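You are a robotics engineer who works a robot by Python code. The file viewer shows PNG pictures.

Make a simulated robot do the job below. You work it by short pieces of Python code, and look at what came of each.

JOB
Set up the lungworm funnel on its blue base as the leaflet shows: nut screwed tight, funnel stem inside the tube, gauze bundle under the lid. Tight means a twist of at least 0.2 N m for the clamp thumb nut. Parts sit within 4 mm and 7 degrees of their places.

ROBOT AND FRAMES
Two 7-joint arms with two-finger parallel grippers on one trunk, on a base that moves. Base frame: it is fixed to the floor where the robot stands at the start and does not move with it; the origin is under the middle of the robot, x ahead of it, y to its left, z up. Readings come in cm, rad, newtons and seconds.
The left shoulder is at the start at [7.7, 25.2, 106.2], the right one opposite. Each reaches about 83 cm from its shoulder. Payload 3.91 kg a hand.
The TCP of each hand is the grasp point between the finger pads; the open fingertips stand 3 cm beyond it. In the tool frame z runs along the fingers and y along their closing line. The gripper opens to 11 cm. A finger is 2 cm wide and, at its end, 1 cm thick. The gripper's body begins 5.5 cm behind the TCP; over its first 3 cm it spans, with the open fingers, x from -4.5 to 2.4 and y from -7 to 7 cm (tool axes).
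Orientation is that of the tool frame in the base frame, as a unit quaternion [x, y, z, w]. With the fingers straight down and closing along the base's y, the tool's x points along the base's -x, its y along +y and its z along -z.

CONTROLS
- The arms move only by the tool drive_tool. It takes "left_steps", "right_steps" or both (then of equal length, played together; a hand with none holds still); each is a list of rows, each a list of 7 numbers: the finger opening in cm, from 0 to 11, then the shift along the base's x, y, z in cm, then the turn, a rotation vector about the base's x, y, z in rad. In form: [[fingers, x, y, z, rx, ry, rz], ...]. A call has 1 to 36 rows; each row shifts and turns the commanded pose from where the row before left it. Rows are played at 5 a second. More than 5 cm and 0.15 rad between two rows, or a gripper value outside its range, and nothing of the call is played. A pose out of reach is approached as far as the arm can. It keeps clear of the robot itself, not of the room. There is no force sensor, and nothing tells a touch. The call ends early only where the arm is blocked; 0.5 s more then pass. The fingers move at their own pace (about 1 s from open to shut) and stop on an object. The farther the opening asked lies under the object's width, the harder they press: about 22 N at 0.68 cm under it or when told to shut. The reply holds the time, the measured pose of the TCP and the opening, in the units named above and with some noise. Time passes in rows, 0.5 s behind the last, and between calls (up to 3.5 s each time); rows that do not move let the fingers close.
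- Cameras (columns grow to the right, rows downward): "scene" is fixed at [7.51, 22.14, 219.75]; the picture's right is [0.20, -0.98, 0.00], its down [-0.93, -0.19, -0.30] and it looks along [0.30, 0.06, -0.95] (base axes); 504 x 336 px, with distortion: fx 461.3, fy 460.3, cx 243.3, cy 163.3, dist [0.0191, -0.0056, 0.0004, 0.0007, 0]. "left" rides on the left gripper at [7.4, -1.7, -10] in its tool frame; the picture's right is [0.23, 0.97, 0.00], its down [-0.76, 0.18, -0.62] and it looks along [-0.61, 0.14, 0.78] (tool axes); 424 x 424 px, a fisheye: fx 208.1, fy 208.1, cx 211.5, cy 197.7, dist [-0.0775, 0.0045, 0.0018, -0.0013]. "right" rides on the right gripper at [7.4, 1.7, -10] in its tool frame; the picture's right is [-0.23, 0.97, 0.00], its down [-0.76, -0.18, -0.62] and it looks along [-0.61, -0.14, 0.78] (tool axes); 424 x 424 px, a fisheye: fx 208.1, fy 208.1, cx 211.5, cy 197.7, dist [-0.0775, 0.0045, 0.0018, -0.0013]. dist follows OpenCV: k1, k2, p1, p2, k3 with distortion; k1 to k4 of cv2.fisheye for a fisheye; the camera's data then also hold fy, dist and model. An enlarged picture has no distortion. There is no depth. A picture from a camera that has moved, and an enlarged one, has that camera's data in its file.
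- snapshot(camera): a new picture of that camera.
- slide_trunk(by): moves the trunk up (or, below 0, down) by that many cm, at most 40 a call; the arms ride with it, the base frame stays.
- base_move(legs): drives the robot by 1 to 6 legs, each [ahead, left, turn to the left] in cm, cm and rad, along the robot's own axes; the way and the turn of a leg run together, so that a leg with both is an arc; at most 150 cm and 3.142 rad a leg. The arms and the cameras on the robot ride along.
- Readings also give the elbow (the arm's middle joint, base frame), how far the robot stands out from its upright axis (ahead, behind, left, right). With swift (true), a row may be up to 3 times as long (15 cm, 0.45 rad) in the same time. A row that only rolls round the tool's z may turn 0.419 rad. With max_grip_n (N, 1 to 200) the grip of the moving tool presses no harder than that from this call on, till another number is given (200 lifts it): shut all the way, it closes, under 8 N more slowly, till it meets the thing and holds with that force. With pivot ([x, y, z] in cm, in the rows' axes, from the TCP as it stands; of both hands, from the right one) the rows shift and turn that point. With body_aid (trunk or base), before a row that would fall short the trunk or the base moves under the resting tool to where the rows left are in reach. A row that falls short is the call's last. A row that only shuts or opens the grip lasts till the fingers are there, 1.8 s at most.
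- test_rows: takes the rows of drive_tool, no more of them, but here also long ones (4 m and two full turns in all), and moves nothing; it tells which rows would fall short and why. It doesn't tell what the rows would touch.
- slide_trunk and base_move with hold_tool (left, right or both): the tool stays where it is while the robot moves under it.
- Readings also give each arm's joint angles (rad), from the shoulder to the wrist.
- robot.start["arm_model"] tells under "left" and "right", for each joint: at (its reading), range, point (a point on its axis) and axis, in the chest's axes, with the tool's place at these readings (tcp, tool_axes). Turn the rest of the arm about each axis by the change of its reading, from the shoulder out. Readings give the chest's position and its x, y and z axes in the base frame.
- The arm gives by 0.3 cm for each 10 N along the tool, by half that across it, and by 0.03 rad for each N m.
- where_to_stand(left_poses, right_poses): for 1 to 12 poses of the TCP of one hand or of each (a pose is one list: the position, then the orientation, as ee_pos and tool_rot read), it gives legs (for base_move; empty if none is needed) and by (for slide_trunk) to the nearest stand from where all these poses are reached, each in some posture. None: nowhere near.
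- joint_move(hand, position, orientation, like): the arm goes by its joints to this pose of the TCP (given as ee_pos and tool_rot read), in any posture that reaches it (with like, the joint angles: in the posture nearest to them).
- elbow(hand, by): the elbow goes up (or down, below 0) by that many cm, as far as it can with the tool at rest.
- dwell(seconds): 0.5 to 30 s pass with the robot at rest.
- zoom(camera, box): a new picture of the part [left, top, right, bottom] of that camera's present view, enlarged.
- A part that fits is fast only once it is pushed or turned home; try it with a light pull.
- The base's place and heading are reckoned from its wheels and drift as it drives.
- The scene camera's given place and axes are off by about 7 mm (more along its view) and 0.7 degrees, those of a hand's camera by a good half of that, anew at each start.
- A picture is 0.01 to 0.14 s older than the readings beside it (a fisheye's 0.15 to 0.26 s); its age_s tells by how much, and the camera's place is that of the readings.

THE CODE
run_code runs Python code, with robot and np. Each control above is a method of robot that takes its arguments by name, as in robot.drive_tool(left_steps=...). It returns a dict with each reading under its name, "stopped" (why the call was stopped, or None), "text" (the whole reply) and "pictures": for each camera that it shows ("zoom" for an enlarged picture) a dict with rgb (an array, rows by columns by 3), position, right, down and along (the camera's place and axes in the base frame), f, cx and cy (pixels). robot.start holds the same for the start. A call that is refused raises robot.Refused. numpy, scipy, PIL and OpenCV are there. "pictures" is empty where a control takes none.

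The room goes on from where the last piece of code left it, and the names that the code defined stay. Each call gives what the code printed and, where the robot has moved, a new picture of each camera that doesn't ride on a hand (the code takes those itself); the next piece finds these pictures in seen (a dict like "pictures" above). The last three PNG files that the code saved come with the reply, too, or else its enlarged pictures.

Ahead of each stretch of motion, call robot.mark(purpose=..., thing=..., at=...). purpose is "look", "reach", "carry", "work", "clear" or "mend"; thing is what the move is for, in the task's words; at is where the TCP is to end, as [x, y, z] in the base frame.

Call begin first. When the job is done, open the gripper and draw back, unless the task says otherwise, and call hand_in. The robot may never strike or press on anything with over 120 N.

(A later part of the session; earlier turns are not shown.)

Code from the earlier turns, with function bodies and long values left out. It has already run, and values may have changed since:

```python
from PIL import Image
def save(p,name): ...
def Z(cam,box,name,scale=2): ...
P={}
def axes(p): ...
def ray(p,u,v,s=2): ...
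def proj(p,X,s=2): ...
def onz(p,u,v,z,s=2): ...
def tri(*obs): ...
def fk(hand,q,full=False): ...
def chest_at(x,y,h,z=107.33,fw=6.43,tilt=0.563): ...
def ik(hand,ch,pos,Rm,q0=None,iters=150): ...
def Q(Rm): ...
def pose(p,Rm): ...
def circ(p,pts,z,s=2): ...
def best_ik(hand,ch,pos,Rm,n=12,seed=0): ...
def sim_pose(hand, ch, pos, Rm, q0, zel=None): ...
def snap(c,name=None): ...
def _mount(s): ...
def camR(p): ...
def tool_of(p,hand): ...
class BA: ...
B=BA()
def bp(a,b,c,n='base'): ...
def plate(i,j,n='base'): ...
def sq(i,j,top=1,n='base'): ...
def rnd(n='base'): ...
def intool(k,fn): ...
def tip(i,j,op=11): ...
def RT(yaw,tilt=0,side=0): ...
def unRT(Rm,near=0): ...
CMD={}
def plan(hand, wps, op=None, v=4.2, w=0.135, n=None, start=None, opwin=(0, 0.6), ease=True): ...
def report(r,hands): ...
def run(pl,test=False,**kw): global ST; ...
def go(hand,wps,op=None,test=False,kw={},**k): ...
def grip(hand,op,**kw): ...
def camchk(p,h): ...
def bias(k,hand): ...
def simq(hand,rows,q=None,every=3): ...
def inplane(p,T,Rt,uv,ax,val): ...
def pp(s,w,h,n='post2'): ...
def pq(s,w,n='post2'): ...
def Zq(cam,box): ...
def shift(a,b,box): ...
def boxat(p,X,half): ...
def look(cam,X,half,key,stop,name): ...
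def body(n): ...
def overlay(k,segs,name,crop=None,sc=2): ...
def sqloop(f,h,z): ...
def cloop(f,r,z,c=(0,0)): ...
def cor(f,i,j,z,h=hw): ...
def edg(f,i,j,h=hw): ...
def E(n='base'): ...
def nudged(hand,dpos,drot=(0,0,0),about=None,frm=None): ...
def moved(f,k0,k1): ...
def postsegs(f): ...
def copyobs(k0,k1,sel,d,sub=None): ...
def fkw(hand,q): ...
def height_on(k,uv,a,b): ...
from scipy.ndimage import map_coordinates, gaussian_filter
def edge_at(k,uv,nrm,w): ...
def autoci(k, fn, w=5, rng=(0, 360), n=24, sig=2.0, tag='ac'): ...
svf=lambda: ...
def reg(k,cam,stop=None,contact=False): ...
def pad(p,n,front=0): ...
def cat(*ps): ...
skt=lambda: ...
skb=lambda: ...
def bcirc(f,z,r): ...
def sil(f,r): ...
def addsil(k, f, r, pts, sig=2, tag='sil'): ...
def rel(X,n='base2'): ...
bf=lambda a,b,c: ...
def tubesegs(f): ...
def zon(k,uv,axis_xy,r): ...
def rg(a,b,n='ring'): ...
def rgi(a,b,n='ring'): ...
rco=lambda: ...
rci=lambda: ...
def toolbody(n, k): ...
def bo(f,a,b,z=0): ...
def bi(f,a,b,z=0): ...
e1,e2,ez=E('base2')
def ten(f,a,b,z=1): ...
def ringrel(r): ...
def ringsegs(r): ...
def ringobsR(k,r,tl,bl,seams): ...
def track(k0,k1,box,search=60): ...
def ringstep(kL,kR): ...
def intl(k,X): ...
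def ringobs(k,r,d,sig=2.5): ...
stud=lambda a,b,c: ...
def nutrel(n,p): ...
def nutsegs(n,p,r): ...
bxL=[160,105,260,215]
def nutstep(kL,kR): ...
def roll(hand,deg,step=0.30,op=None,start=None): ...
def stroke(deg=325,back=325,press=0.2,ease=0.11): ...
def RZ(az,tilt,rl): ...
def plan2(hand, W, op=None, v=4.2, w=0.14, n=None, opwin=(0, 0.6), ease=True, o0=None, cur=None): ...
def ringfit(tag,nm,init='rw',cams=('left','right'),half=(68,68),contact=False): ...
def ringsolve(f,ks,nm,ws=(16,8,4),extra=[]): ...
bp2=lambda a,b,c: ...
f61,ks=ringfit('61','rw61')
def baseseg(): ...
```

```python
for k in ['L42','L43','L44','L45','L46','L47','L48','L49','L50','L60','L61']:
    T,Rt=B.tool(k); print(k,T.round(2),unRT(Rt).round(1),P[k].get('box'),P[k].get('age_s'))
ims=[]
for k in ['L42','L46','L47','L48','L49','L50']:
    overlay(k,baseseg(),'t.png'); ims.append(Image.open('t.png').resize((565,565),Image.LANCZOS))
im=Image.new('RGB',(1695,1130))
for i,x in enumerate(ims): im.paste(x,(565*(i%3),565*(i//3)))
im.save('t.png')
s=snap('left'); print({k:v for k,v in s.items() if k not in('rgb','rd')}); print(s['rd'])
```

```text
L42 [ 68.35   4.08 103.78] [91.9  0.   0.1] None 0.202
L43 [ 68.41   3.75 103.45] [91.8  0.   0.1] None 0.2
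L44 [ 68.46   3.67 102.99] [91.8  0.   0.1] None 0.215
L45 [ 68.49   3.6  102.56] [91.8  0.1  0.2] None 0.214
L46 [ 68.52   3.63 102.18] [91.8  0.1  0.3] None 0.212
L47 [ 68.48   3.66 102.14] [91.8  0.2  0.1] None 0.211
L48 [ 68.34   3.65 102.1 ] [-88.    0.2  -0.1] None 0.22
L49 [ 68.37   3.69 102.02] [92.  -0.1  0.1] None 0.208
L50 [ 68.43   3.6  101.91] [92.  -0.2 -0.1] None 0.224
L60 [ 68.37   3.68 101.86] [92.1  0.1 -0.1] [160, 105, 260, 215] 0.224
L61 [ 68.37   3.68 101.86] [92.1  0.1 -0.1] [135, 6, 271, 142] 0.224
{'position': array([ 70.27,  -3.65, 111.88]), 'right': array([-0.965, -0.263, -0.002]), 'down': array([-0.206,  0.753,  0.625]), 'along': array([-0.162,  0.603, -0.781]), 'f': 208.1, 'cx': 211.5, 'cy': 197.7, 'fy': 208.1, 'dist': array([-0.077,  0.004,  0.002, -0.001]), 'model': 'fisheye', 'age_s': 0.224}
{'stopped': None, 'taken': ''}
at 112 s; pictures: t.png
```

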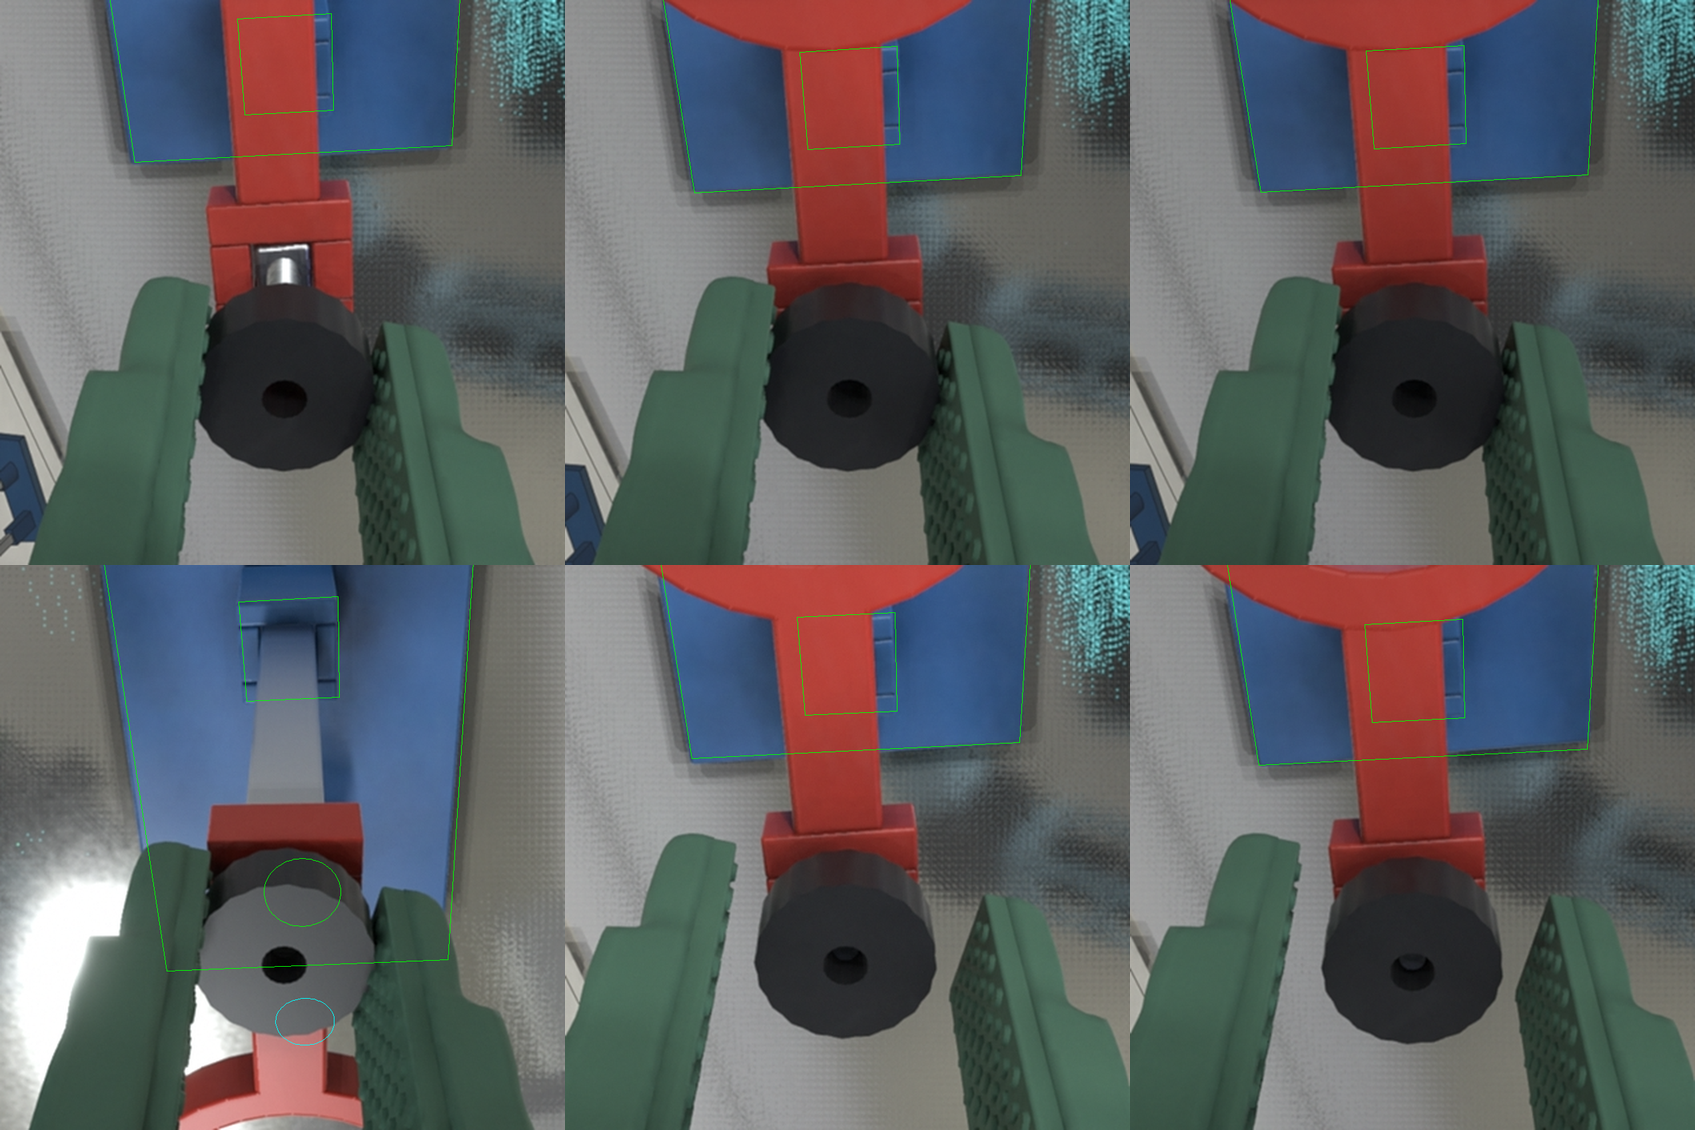

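```python
ST=robot.dwell(seconds=0.5)
f62,ks=ringfit('62','rw62')
for k in ks: overlay(k,baseseg(),k[0]+'b.png')
ringsolve(f62,ks,'rw62',ws=(26,10,4))
```

```text
big L62 ro [-1.7 -0.3 -4.  33.8 35.7  0.3  0.3  0.3  0.6  0.1 -0.  -0.8 -1.  -0.5 -0.2 -0.1 -0.3 -0.7 -1.5 -1.6 -1.5 -1.5 -1.3 -1.6 -1.9 -2.3 -2.4 -2.3 -2.2
 -2.4 -2.4 -2.8 -2.7  0.5 -3.4 -4.  -3.  -2.7 -2.4 -1.1]
  big L62 ri [-3.7 -3.3 -3.  -3.2 -3.  -3.  -2.8 -3.1 17.8 20.7 23.6 26.1  0.5  1.6  1.2  0.8  0.2 -0.  -0.3  9.7  8.   7.3  6.6  6.2  5.6  5.1  4.7  5.   5.
  5.2  5.6  5.8  5.9]
  big R62 ro [ -3.1  -3.1  -3.7  -3.5  -3.2  -1.7  -0.8   0.3   1.1 -30.2 -32.2 -30.1 -28.8 -26.  -25.9   2.8 -13.    1.3   1.4   1.8   0.7  -0.6  -0.9  -0.7
  -0.5  -0.3  -0.1   0.2   0.1   0.3   0.3   1.8  39.1  -0.6  -1.   -1.5  -2.2]
  big R62 ri [43.2 38.3 31.9 24.  15.3 -3.  23.5  0.1  0.7  1.9  3.   4.3  5.   4.5  7.5  5.2  4.8  1.6  1.5  0.6 -0.3 -0.2  0.4 -0.6 -1.2  0.4  0.8  0.9  0.8
  0.1  0.3  0.2 -0.1 -0.4 -0.6 -1.1]
rms 5.54 146
rms 1.28 158
rms 0.61 147
rw62 [68.4354  3.9012 98.5993  0.07    0.0169 -1.302 ] +- [0.281 0.091 0.054 0.004 0.004 0.037]
ring centre rel [-0.22 -7.96 16.6 ] hub [ 0.08  0.05 17.17] twist -2.1593546237087082 normal [-0.3 -4.1]
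at 113 s; pictures: scene, Rb.png, L.png, R.png
```

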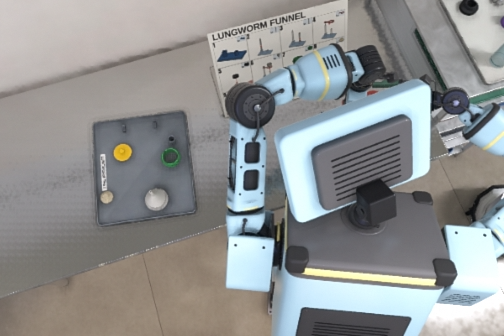

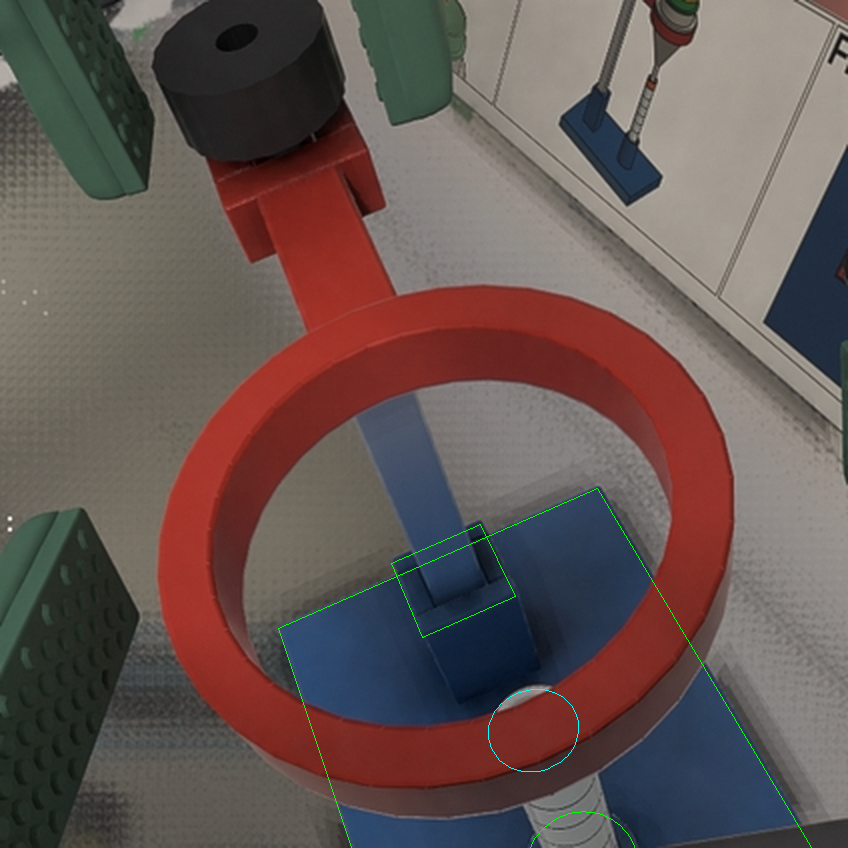

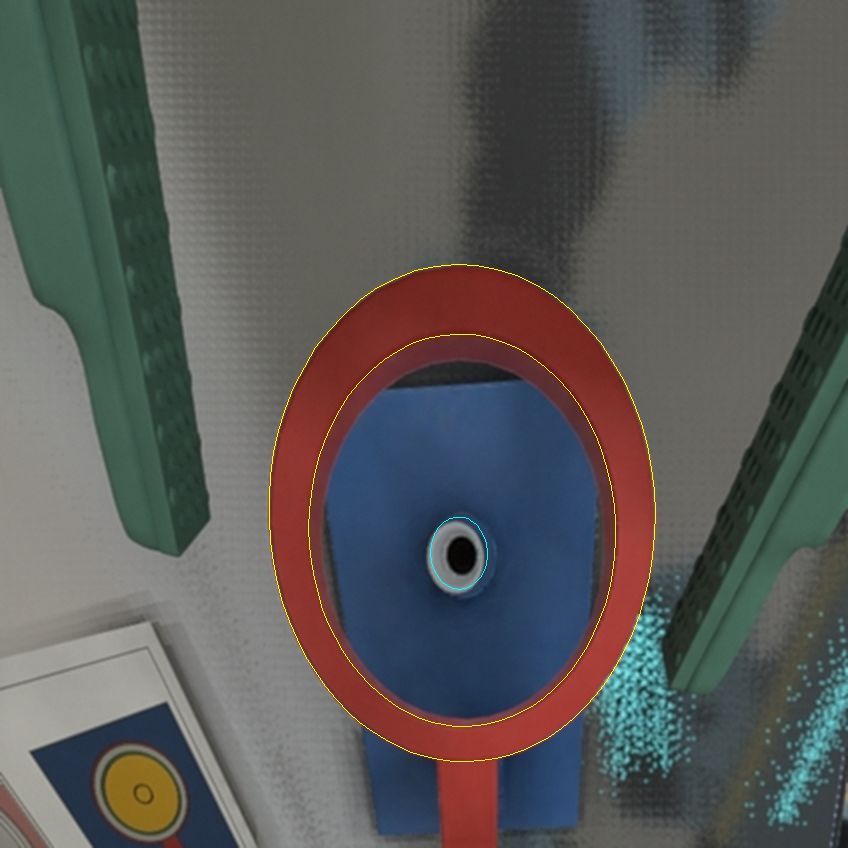

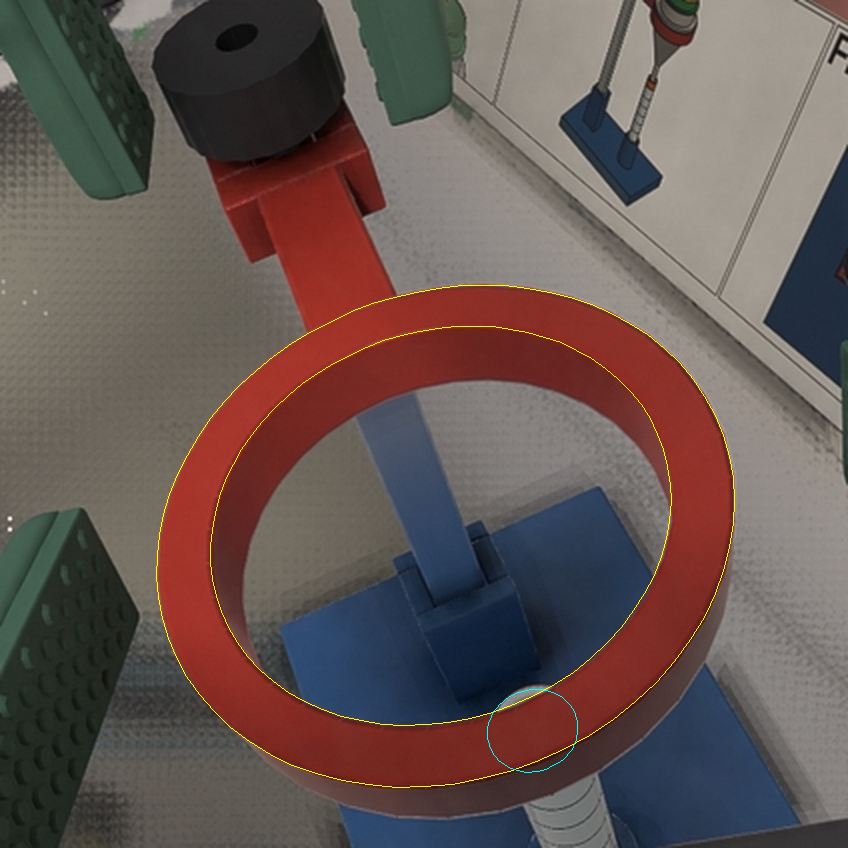

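```python
print(bias('L62','left'),bias('R62','right'))
B.add('n62',[68.44,3.88,100.2],[.3,.3,.3])
P['L62n']=Z('left',bxL,'L.png'); reg('L62n','left','sL62')
bxR=look('right',np.array([68.42,3.85,99.2]),32,'R62n','sR62','R.png')
fn=lambda a,b,c:B['n62']+[a,b,c]
for k in('L62n','R62n'): overlay(k,[(cloop(fn,1.356,0),'yellow'),(cloop(fn,0.33,0),'yellow'),(cloop(fn,1.356,-1.113),'cyan')],k[0]+'.png')
```

```text
[-0.092 -0.023  0.043 -0.197  0.08  -0.086] [ 0.034 -0.072 -0.075 -0.128 -0.095 -0.082]
at 113 s; pictures: L.png, R.png
```

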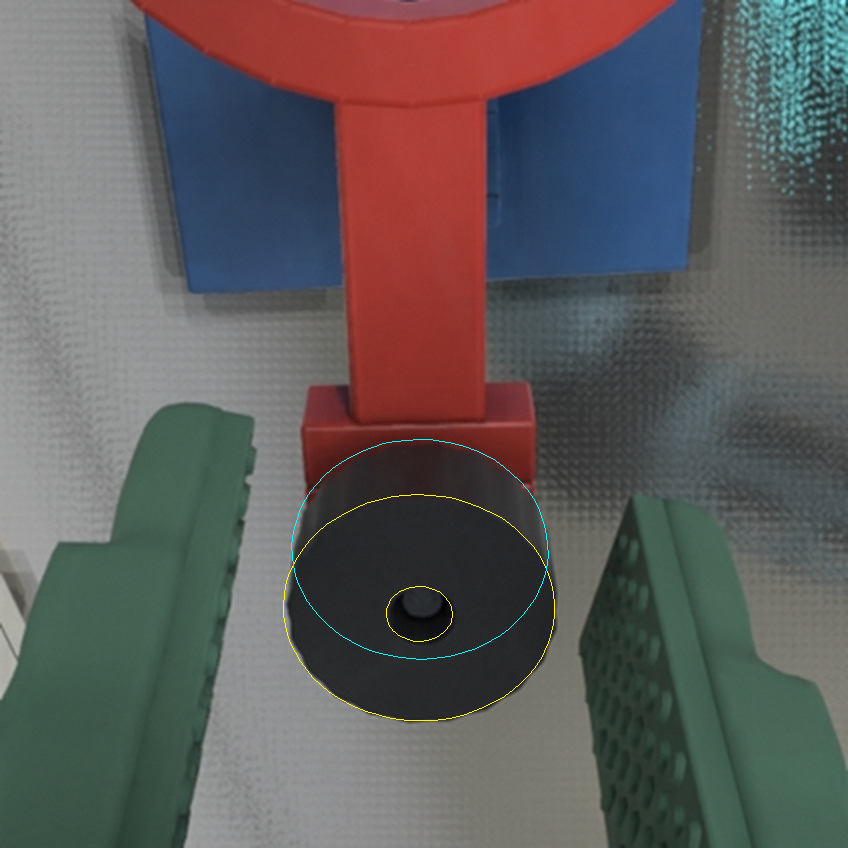

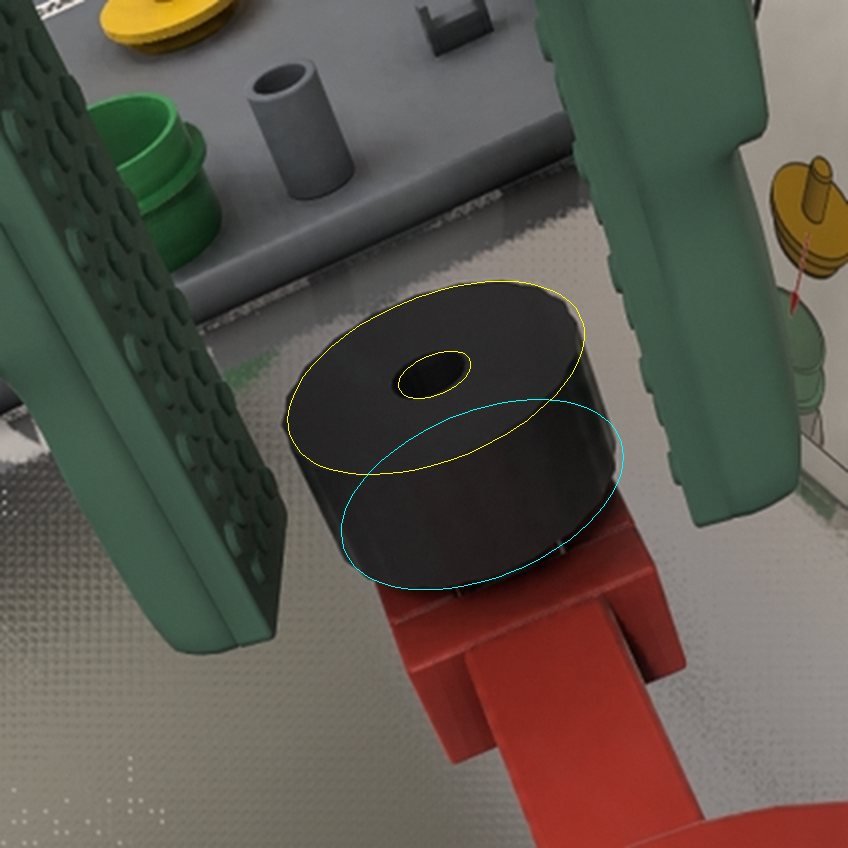

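```python
c=CMD['left'].copy()
t0=nudged('left',[0.0,0.15,0.32],frm=c); p0=([[3.3,0,0.15,0.32,0,0,0],[0,0,0,0,0,0,0]],t0,0)
t1=nudged('left',[0,0,-0.3],frm=t0); p1=([[0,0,0,-0.3,0,0,0]],t1,0); p2=roll('left',-200,0.36,0,start=t1)
pl=cat(p0,p1,p2); pl=pad(pl,len(pl[0])+1)
prr=([[8.3,0,0,0,0,0,0]]*len(pl[0]),CMD['right'].copy(),8.3)
robot.mark(purpose='work',thing='clamp thumb nut',at=[float(x) for x in pl[1][:3]])
r=run({'left':pl,'right':prr})
def ringR(tag,init):
    nm='rw'+tag; B.add(nm,B[init].copy(),[.15,.15,.08,.08,.05,.15]); f=body(nm); k='R'+tag
    P[k]=Z('right',P['R62']['box'],'R.png'); reg(k,'right','s'+k); P[k]['box']=P['R62']['box']
    return f,k,nm
f,k,nm=ringR('63','rw62'); overlay(k,baseseg()+[(cloop(f,3.695,0,(8.038,0)),'yellow')],'R.png')
P['L63']=Z('left',bxL,'L.png'); reg('L63','left','sL63'); P['R63n']=Z('right',bxR,'c.png')
```

```text
left cmd [  68.481    3.843  101.81  -108.      -0.       0.   ] meas-cmd [-0.111  0.047  0.34  -0.232  0.     0.   ] open 2.59 
  q [2.429, 0.199, -1.518, 1.473, 1.852, -1.707, -0.693] elbow [54.7, 31.05, 115.92]
right cmd [ 70.857  -5.619  98.326 -88.    -70.      0.   ] meas-cmd [-0.057 -0.171 -0.086 -0.018 -0.077  0.005] open 8.28 
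  q [1.923, 0.925, -1.344, 1.873, -0.784, 0.716, -0.967] elbow [53.23, -48.43, 102.25]
t 116.3 stopped None chest [24.31, -1.14, 107.33]
at 116 s; pictures: scene, R.png, L.png, c.png
```

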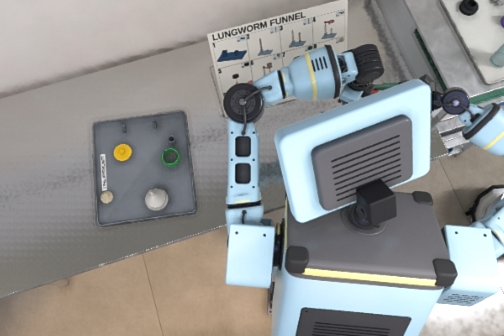

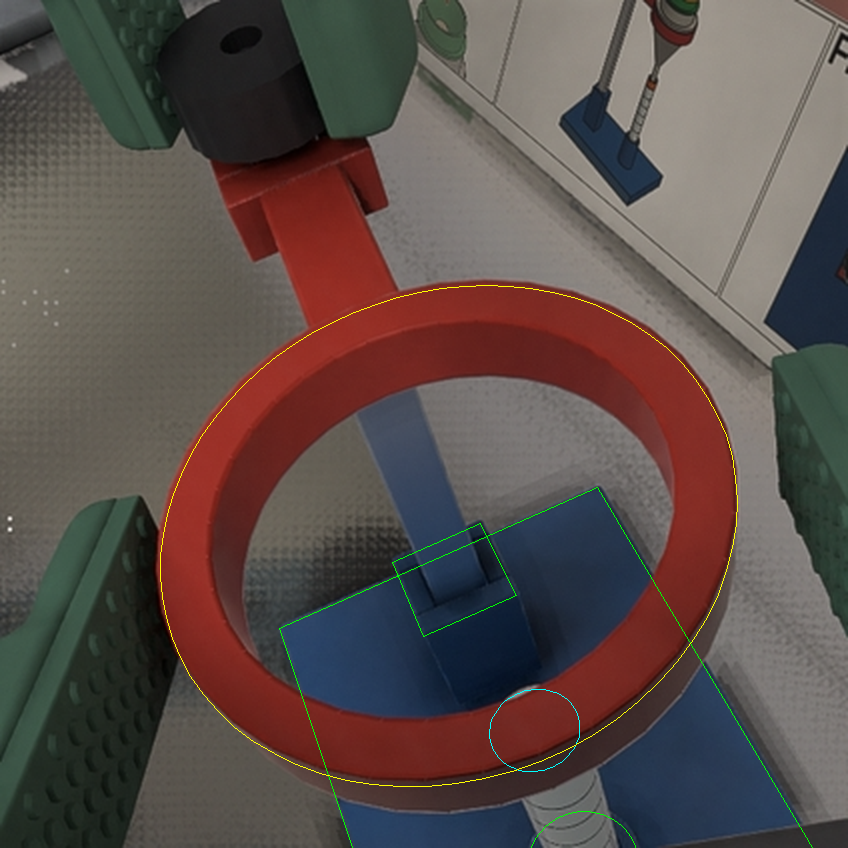

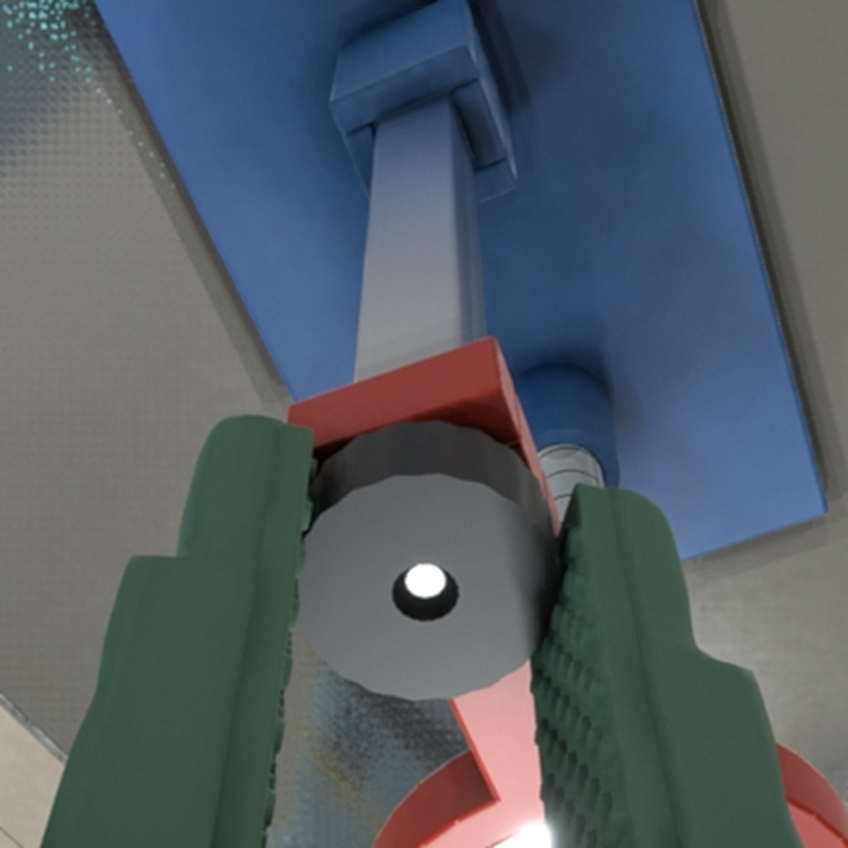

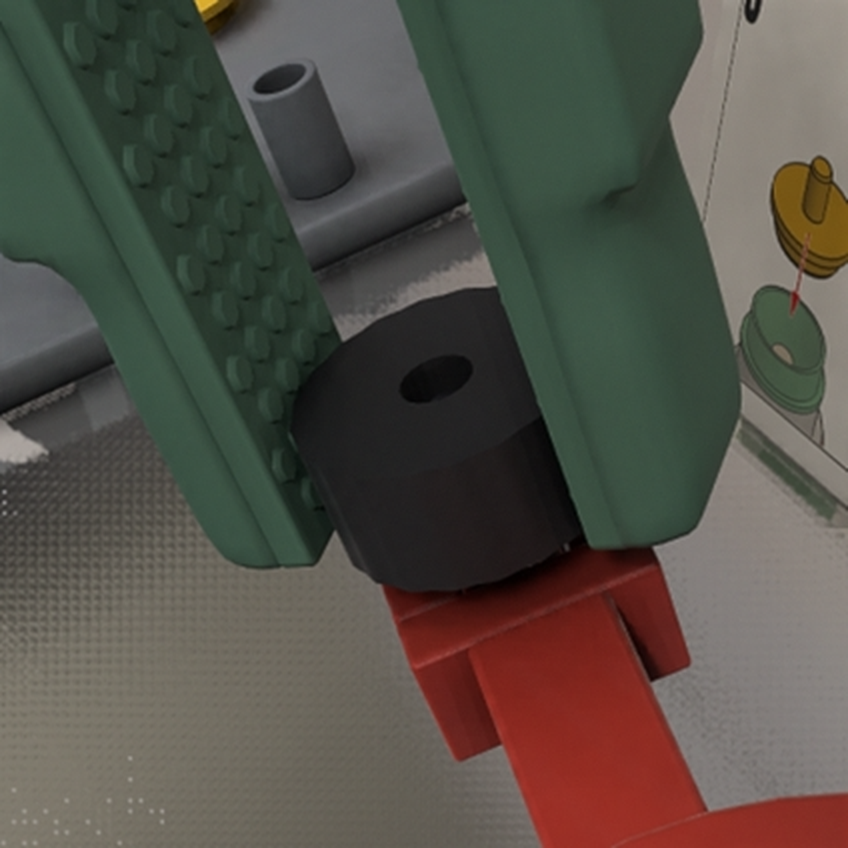

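```python
def rs(f,k,nm,ws=(12,6,3)):
    nrm=lambda:f(0,0,1)-f(0,0,0)
    B.par['s'+k][0][:]=B['sR62']; B.par['s'+k][1][:]=B['sR62']
    for w in ws:
        autoci(k,lambda:(f(8.038,0,0),nrm(),3.695),w,n=40,tag='ro'); autoci(k,lambda:(f(8.038,0,0),nrm(),2.955),w,n=40,tag='ri')
        B.solve([nm],show=99)
    print('ring centre rel',rel(f(8.038,0,0)).round(2),'hub',rel(f(0,0,0)).round(2),'twist',round(np.degrees(B[nm][5]-B['base2'][3])+90,1),'normal',np.degrees([nrm()@e1,nrm()@e2]).round(1))
    overlay(k,baseseg()+[(cloop(f,3.695,0,(8.038,0)),'yellow'),(cloop(f,2.955,0,(8.038,0)),'yellow')],'R.png')
def samecam(k,k0):
    # the right hand has not moved: use the earlier picture's pose
    B.pic[k]=(B.pic[k][0],B.pic[k][1],B.pic[k0][2],B.pic[k0][3])
samecam('R63','R62'); rs(f,k,nm)
p2=roll('left',-125,0.30,0); pl=pad(p2,len(p2[0])+1)
r=run({'left':pl})
f,k,nm=ringR('64','rw63'); samecam(k,'R62'); rs(f,k,nm)
P['L64']=Z('left',bxL,'L.png'); reg('L64','left','sL64'); P['R64n']=Z('right',bxR,'c.png')
```

```text
rms 1.06 78
rms 0.57 80
rms 0.43 76
ring centre rel [-0.17 -7.95 16.71] hub [ 0.09  0.07 17.14] twist -1.8 normal [-0.1 -3.1]
left cmd [  68.481    3.843  101.81  -233.      -0.       0.   ] meas-cmd [-0.101  0.037  0.3   -0.233  0.051  0.154] open 2.59 
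  q [2.337, 0.188, -1.388, 1.471, 1.754, -1.806, -2.848] elbow [55.7, 30.76, 113.12]
t 118.4 stopped None chest [24.35, -1.16, 107.16]
rms 0.99 47
rms 0.59 78
rms 0.47 74
ring centre rel [-0.17 -7.93 16.98] hub [ 0.09  0.1  17.18] twist -1.9 normal [-0.1 -1.4]
at 118 s; pictures: scene, R.png, L.png, c.png
```

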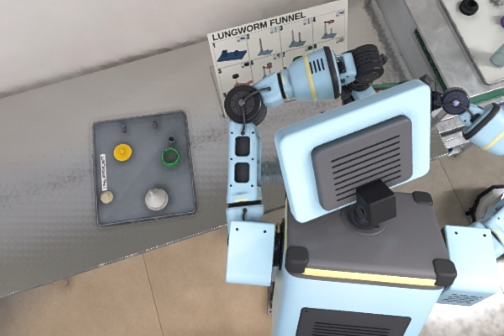

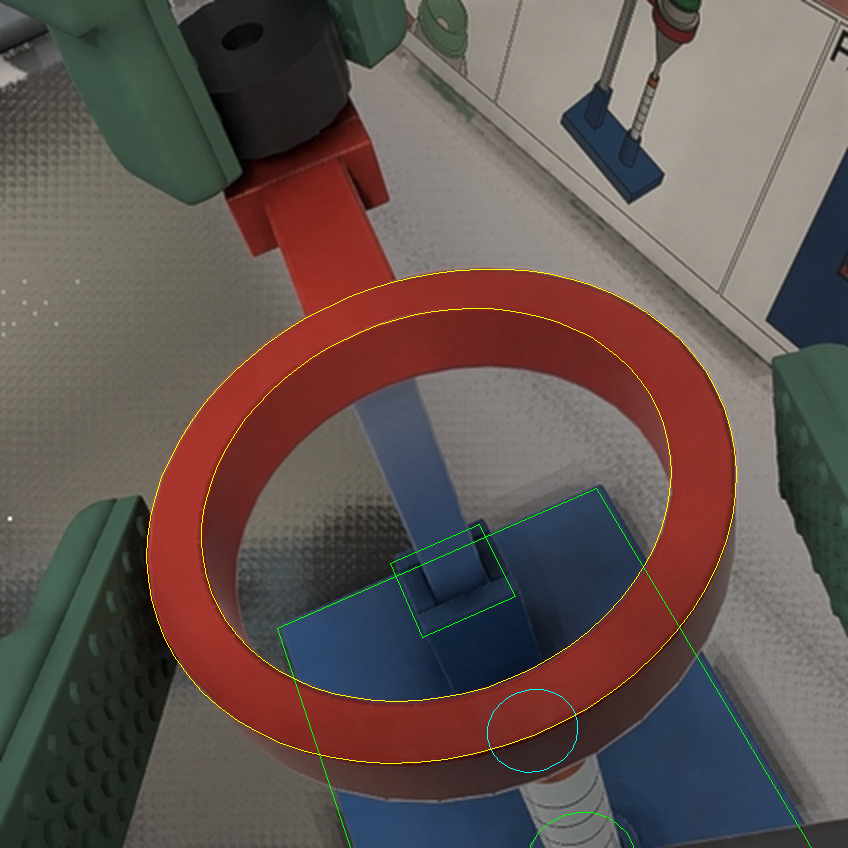

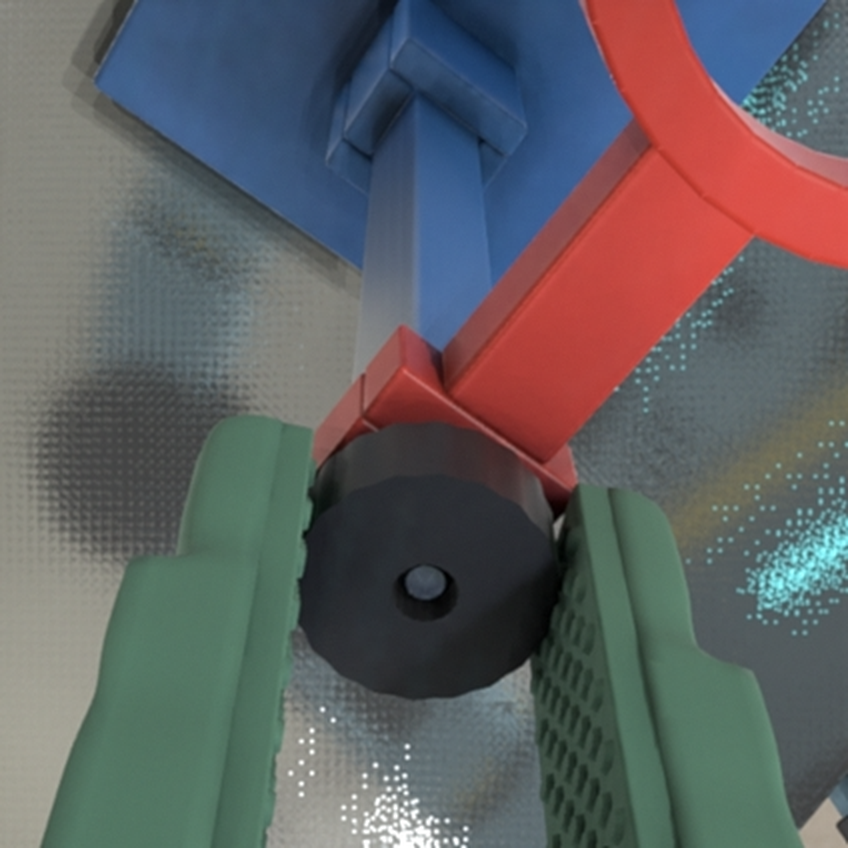

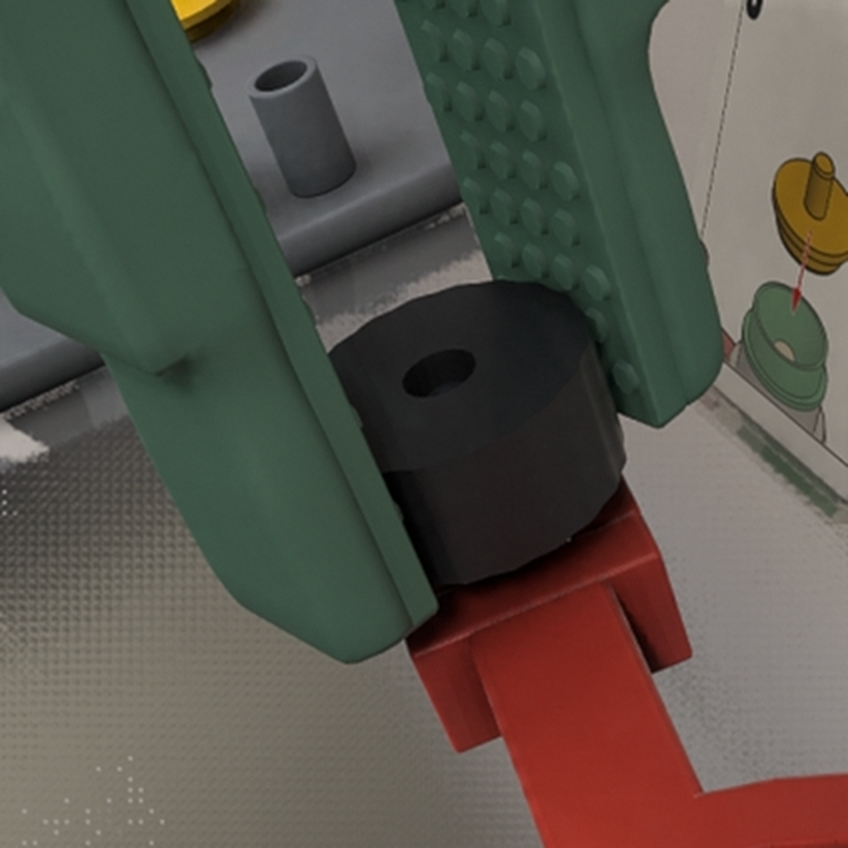

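```python
def autoli(k,fn,ts,w=4,sig=1.5,tag='al'):
    A,Bp=[np.array(x) for x in fn()[:2]]; p=B.view(k); a,b=proj(p,[A,Bp]); d=(b-a)/np.linalg.norm(b-a); out=[]
    for t in ts:
        e=edge_at(k,proj(p,A+(Bp-A)*t)[0],np.array([-d[1],d[0]]),w)
        if e is not None: out.append(e)
    B.obs=[o for o in B.obs if not(o[0]==k and o[5]==tag)]
    if out: B.li(k,fn,np.array(out),sig,tag)
    return len(out)
B.add('p64',[68.42,3.92,97.32,-0.006,0.004,0.26],[.15,.15,.02,.01,.01,.08]); g=body('p64'); hw=0.668
segs=[([g(sx*hw,sy*hw,-11.7),g(sx*hw,sy*hw,0)],'yellow') for sx in(1,-1) for sy in(1,-1)]
overlay('L64',segs+baseseg(),'L.png',sc=4,crop=(280,0,560,400))
overlay('R64',segs+baseseg(),'R.png',sc=4,crop=(320,340,560,660))
```

```text
at 118 s; pictures: L.png, R.png
```

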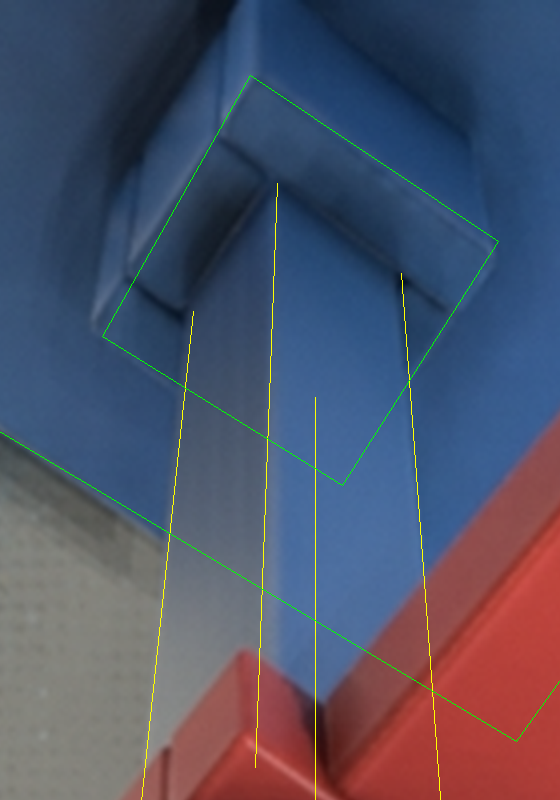

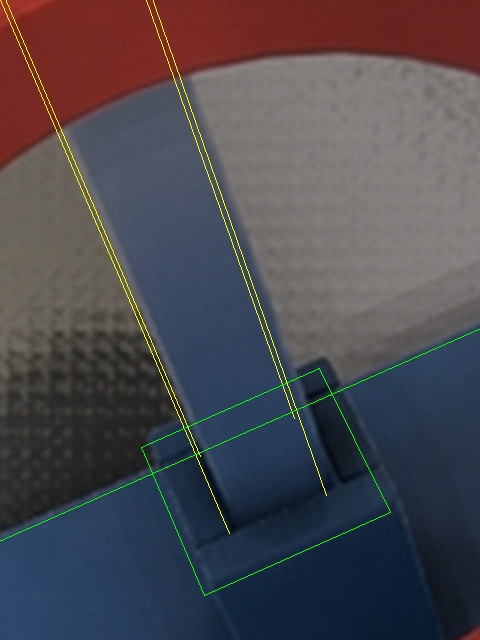

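```python
c=CMD['left'].copy()
t2=nudged('left',[0,0,0.28],frm=c); p3=([[0,0,0,0.28,0,0,0],[3.8,0,0,0,0,0,0]],t2,3.8)
p4=roll('left',250,0.415,3.8,start=t2)
rows=p4[0]; rows[0][3]+=0.1; p4=(rows,nudged('left',[0,0,0.1],frm=p4[1]),3.8)
p0=([[0,0,0,0,0,0,0]],p4[1],0)
t1=nudged('left',[0,0,-0.38],frm=p4[1]); p1=([[0,0,0,-0.38,0,0,0]],t1,0); p2=roll('left',-85,0.30,0,start=t1)
pl=cat(p3,p4,p0,p1,p2); pl=pad(pl,len(pl[0])+1); print(len(pl[0]),pl[1])
robot.mark(purpose='work',thing='clamp thumb nut',at=[float(x) for x in pl[1][:3]])
r=run({'left':pl})
f,k,nm=ringR('65','rw64'); samecam(k,'R62'); rs(f,k,nm)
P['L65']=Z('left',bxL,'L.png'); reg('L65','left','sL65'); P['R65n']=Z('right',bxR,'c.png')
```

```text
23 [ 68.481   3.843 101.81  -68.     -0.      0.   ]
left cmd [ 68.481   3.843 101.81  -68.     -0.      0.   ] meas-cmd [-0.131  0.037  0.35   0.016  0.031  0.159] open 2.58 
  q [2.48, 0.204, -1.581, 1.478, 1.902, -1.658, -0.002] elbow [54.09, 31.1, 117.84]
t 123.9 stopped None chest [24.34, -1.16, 107.24]
rms 0.99 78
rms 0.57 77
rms 0.47 75
ring centre rel [-0.24 -7.94 17.05] hub [ 0.09  0.1  17.11] twist -2.3 normal [-0.1 -0.4]
at 124 s; pictures: scene, R.png, L.png, c.png
```

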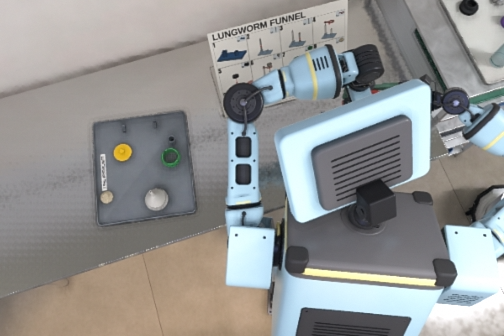

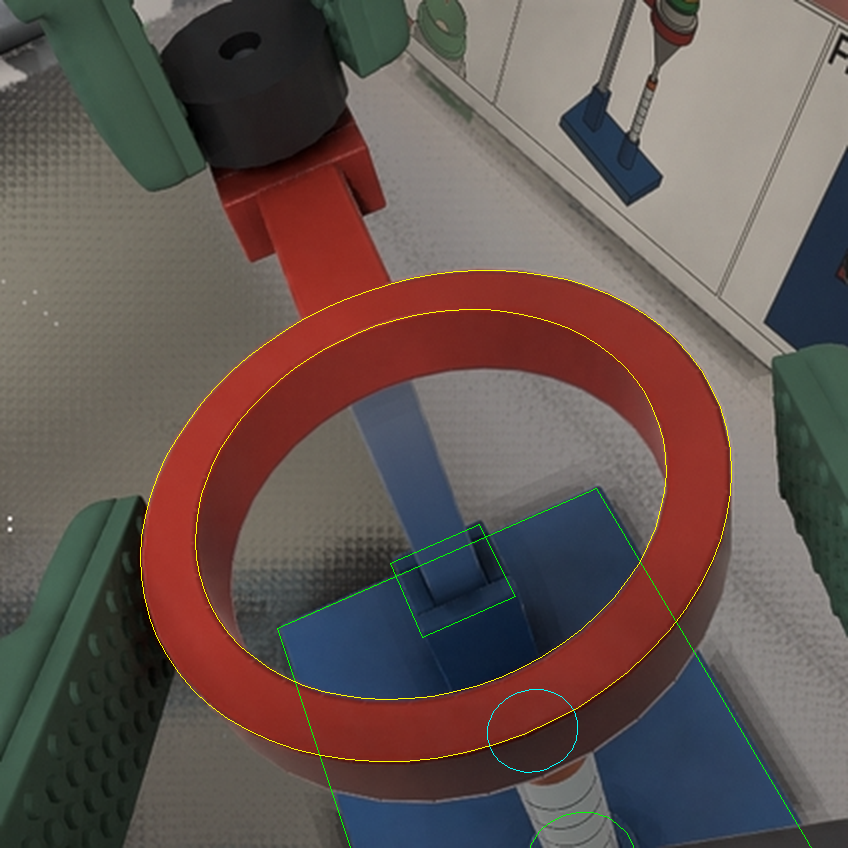

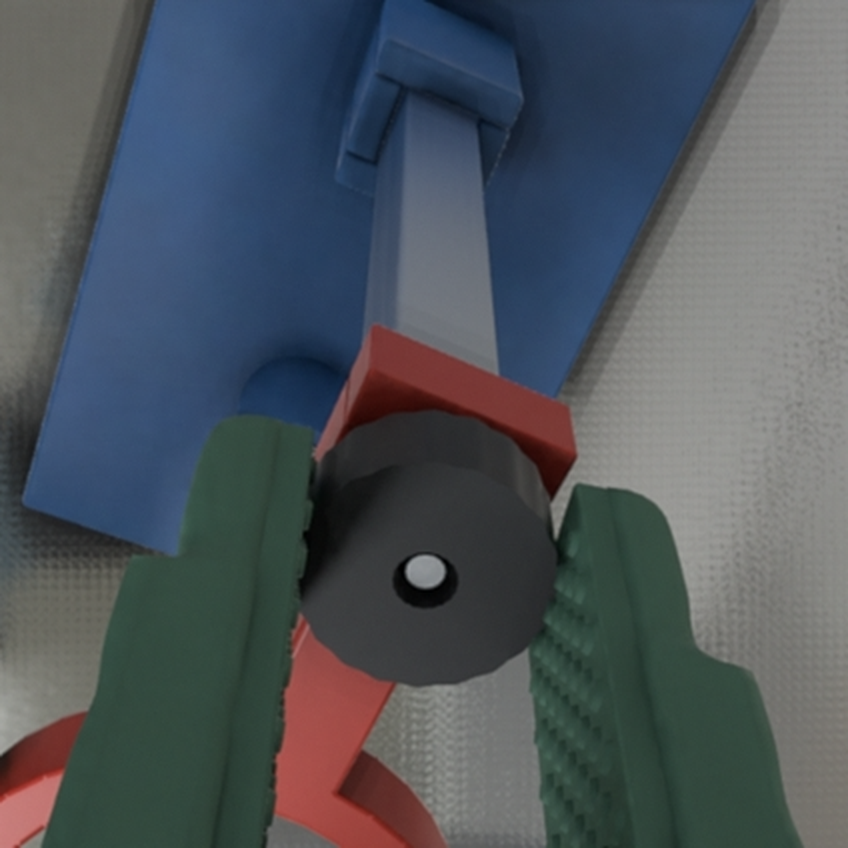

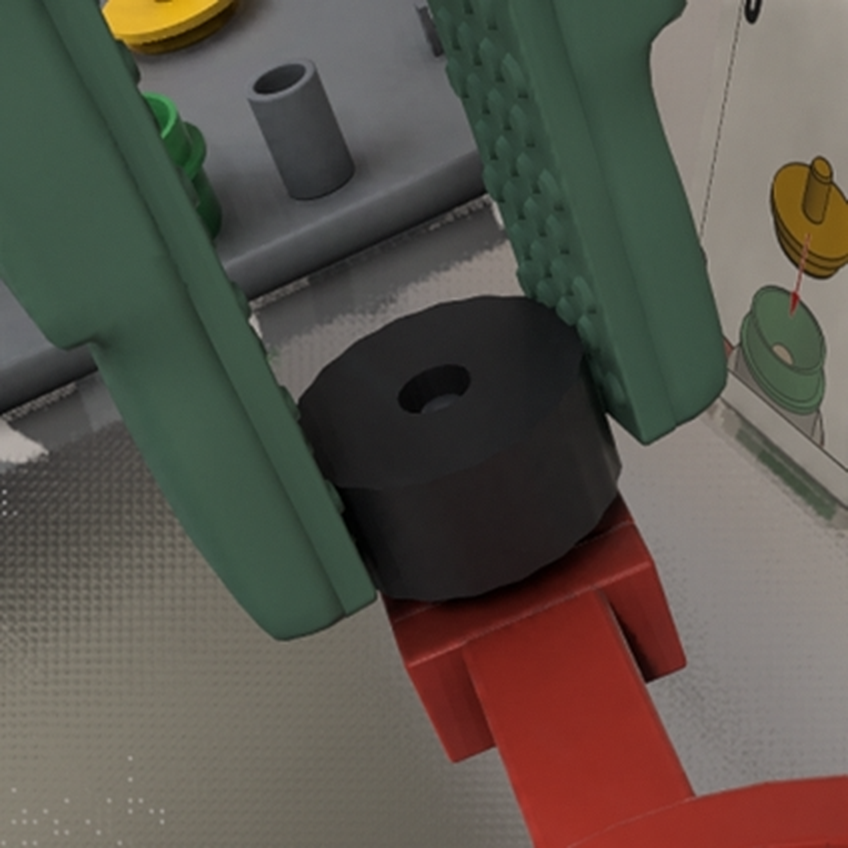

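```python
bxN=[175,143,245,213]
def facets(key,show=None):
    P[key]=Z('left',bxN,show or 't.png'); reg(key,'left',None); p=B.view(key); T,Rt=B.tool(key)
    # nut top circle in the tool frame
    c=NT.copy(); out=None
    for w in (14,6,4):
        A=[];Rr=[]
        for t in np.radians(np.arange(0,360,1.5)):
            d=np.array([np.cos(t),np.sin(t),0]); u0=proj(p,T+Rt@(c+1.35*d))[0]; u1=proj(p,T+Rt@(c+1.40*d))[0]; n=u1-u0; sc=np.linalg.norm(n)/0.05
            im=P[key]['rgb'].astype(float).mean(2); s=np.arange(-w,w+.01,0.5); q=(u0+np.outer(s,n/np.linalg.norm(n))+0.5)/2-0.5
            pr=gaussian_filter(map_coordinates(im,[q[:,1],q[:,0]],order=3),1.0); g_=np.abs(np.gradient(pr)); i=g_.argmax()
            if 1<i<len(s)-2 and g_[i]>0.6:
                lo,hi=max(0,i-3),i+4; wt=np.maximum(g_[lo:hi]-0.5*g_[i],0); A.append(t); Rr.append(1.35+(wt@s[lo:hi]/wt.sum())/sc)
        A=np.array(A);Rr=np.array(Rr); M=np.c_[np.ones(len(A)),np.cos(A),np.sin(A)]
        m=np.ones(len(A),bool)
        for _ in range(4): x=np.linalg.lstsq(M[m],Rr[m],rcond=None)[0]; e=Rr-M@x; m=np.abs(e)<max(0.025,2*np.std(e[m]))
        c[:2]+=x[1:]
    res={}
    for N in (16,18,20,22,24):
        M2=np.c_[M,np.cos(2*A),np.sin(2*A),np.cos(N*A),np.sin(N*A)]; y=np.linalg.lstsq(M2[m],Rr[m],rcond=None)[0]; res[N]=(round(np.hypot(*y[-2:]),4),round(np.degrees(np.arctan2(y[-1],y[-2]))/N,1))
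    print(key,'centre',c.round(3),'r',x[0].round(3),m.sum(),res)
    return A[m],e[m]
NT=intl('L65',np.array([68.40,3.92,100.05])); print(NT)
a=facets('N65','L.png')
import matplotlib; matplotlib.use('Agg'); import matplotlib.pyplot as plt
plt.figure(figsize=(10,3)); plt.plot(np.degrees(a[0]),a[1],'.-'); plt.savefig('c.png'); plt.close()
```

```text
[0.091 0.041 1.992]
N65 centre [0.008 0.014 1.992] r 1.349 150 {16: (np.float64(0.004), np.float64(-0.7)), 18: (np.float64(0.0033), np.float64(-6.0)), 20: (np.float64(0.0023), np.float64(-5.1)), 22: (np.float64(0.0009), np.float64(2.3)), 24: (np.float64(0.0027), np.float64(7.0))}
Traceback (most recent call last):
  File "code113", line 25, in <module>
    import matplotlib; matplotlib.use('Agg'); import matplotlib.pyplot as plt
    ^^^^^^^^^^^^^^^^^
ModuleNotFoundError: No module named 'matplotlib'
at 124 s; pictures: L.png
```

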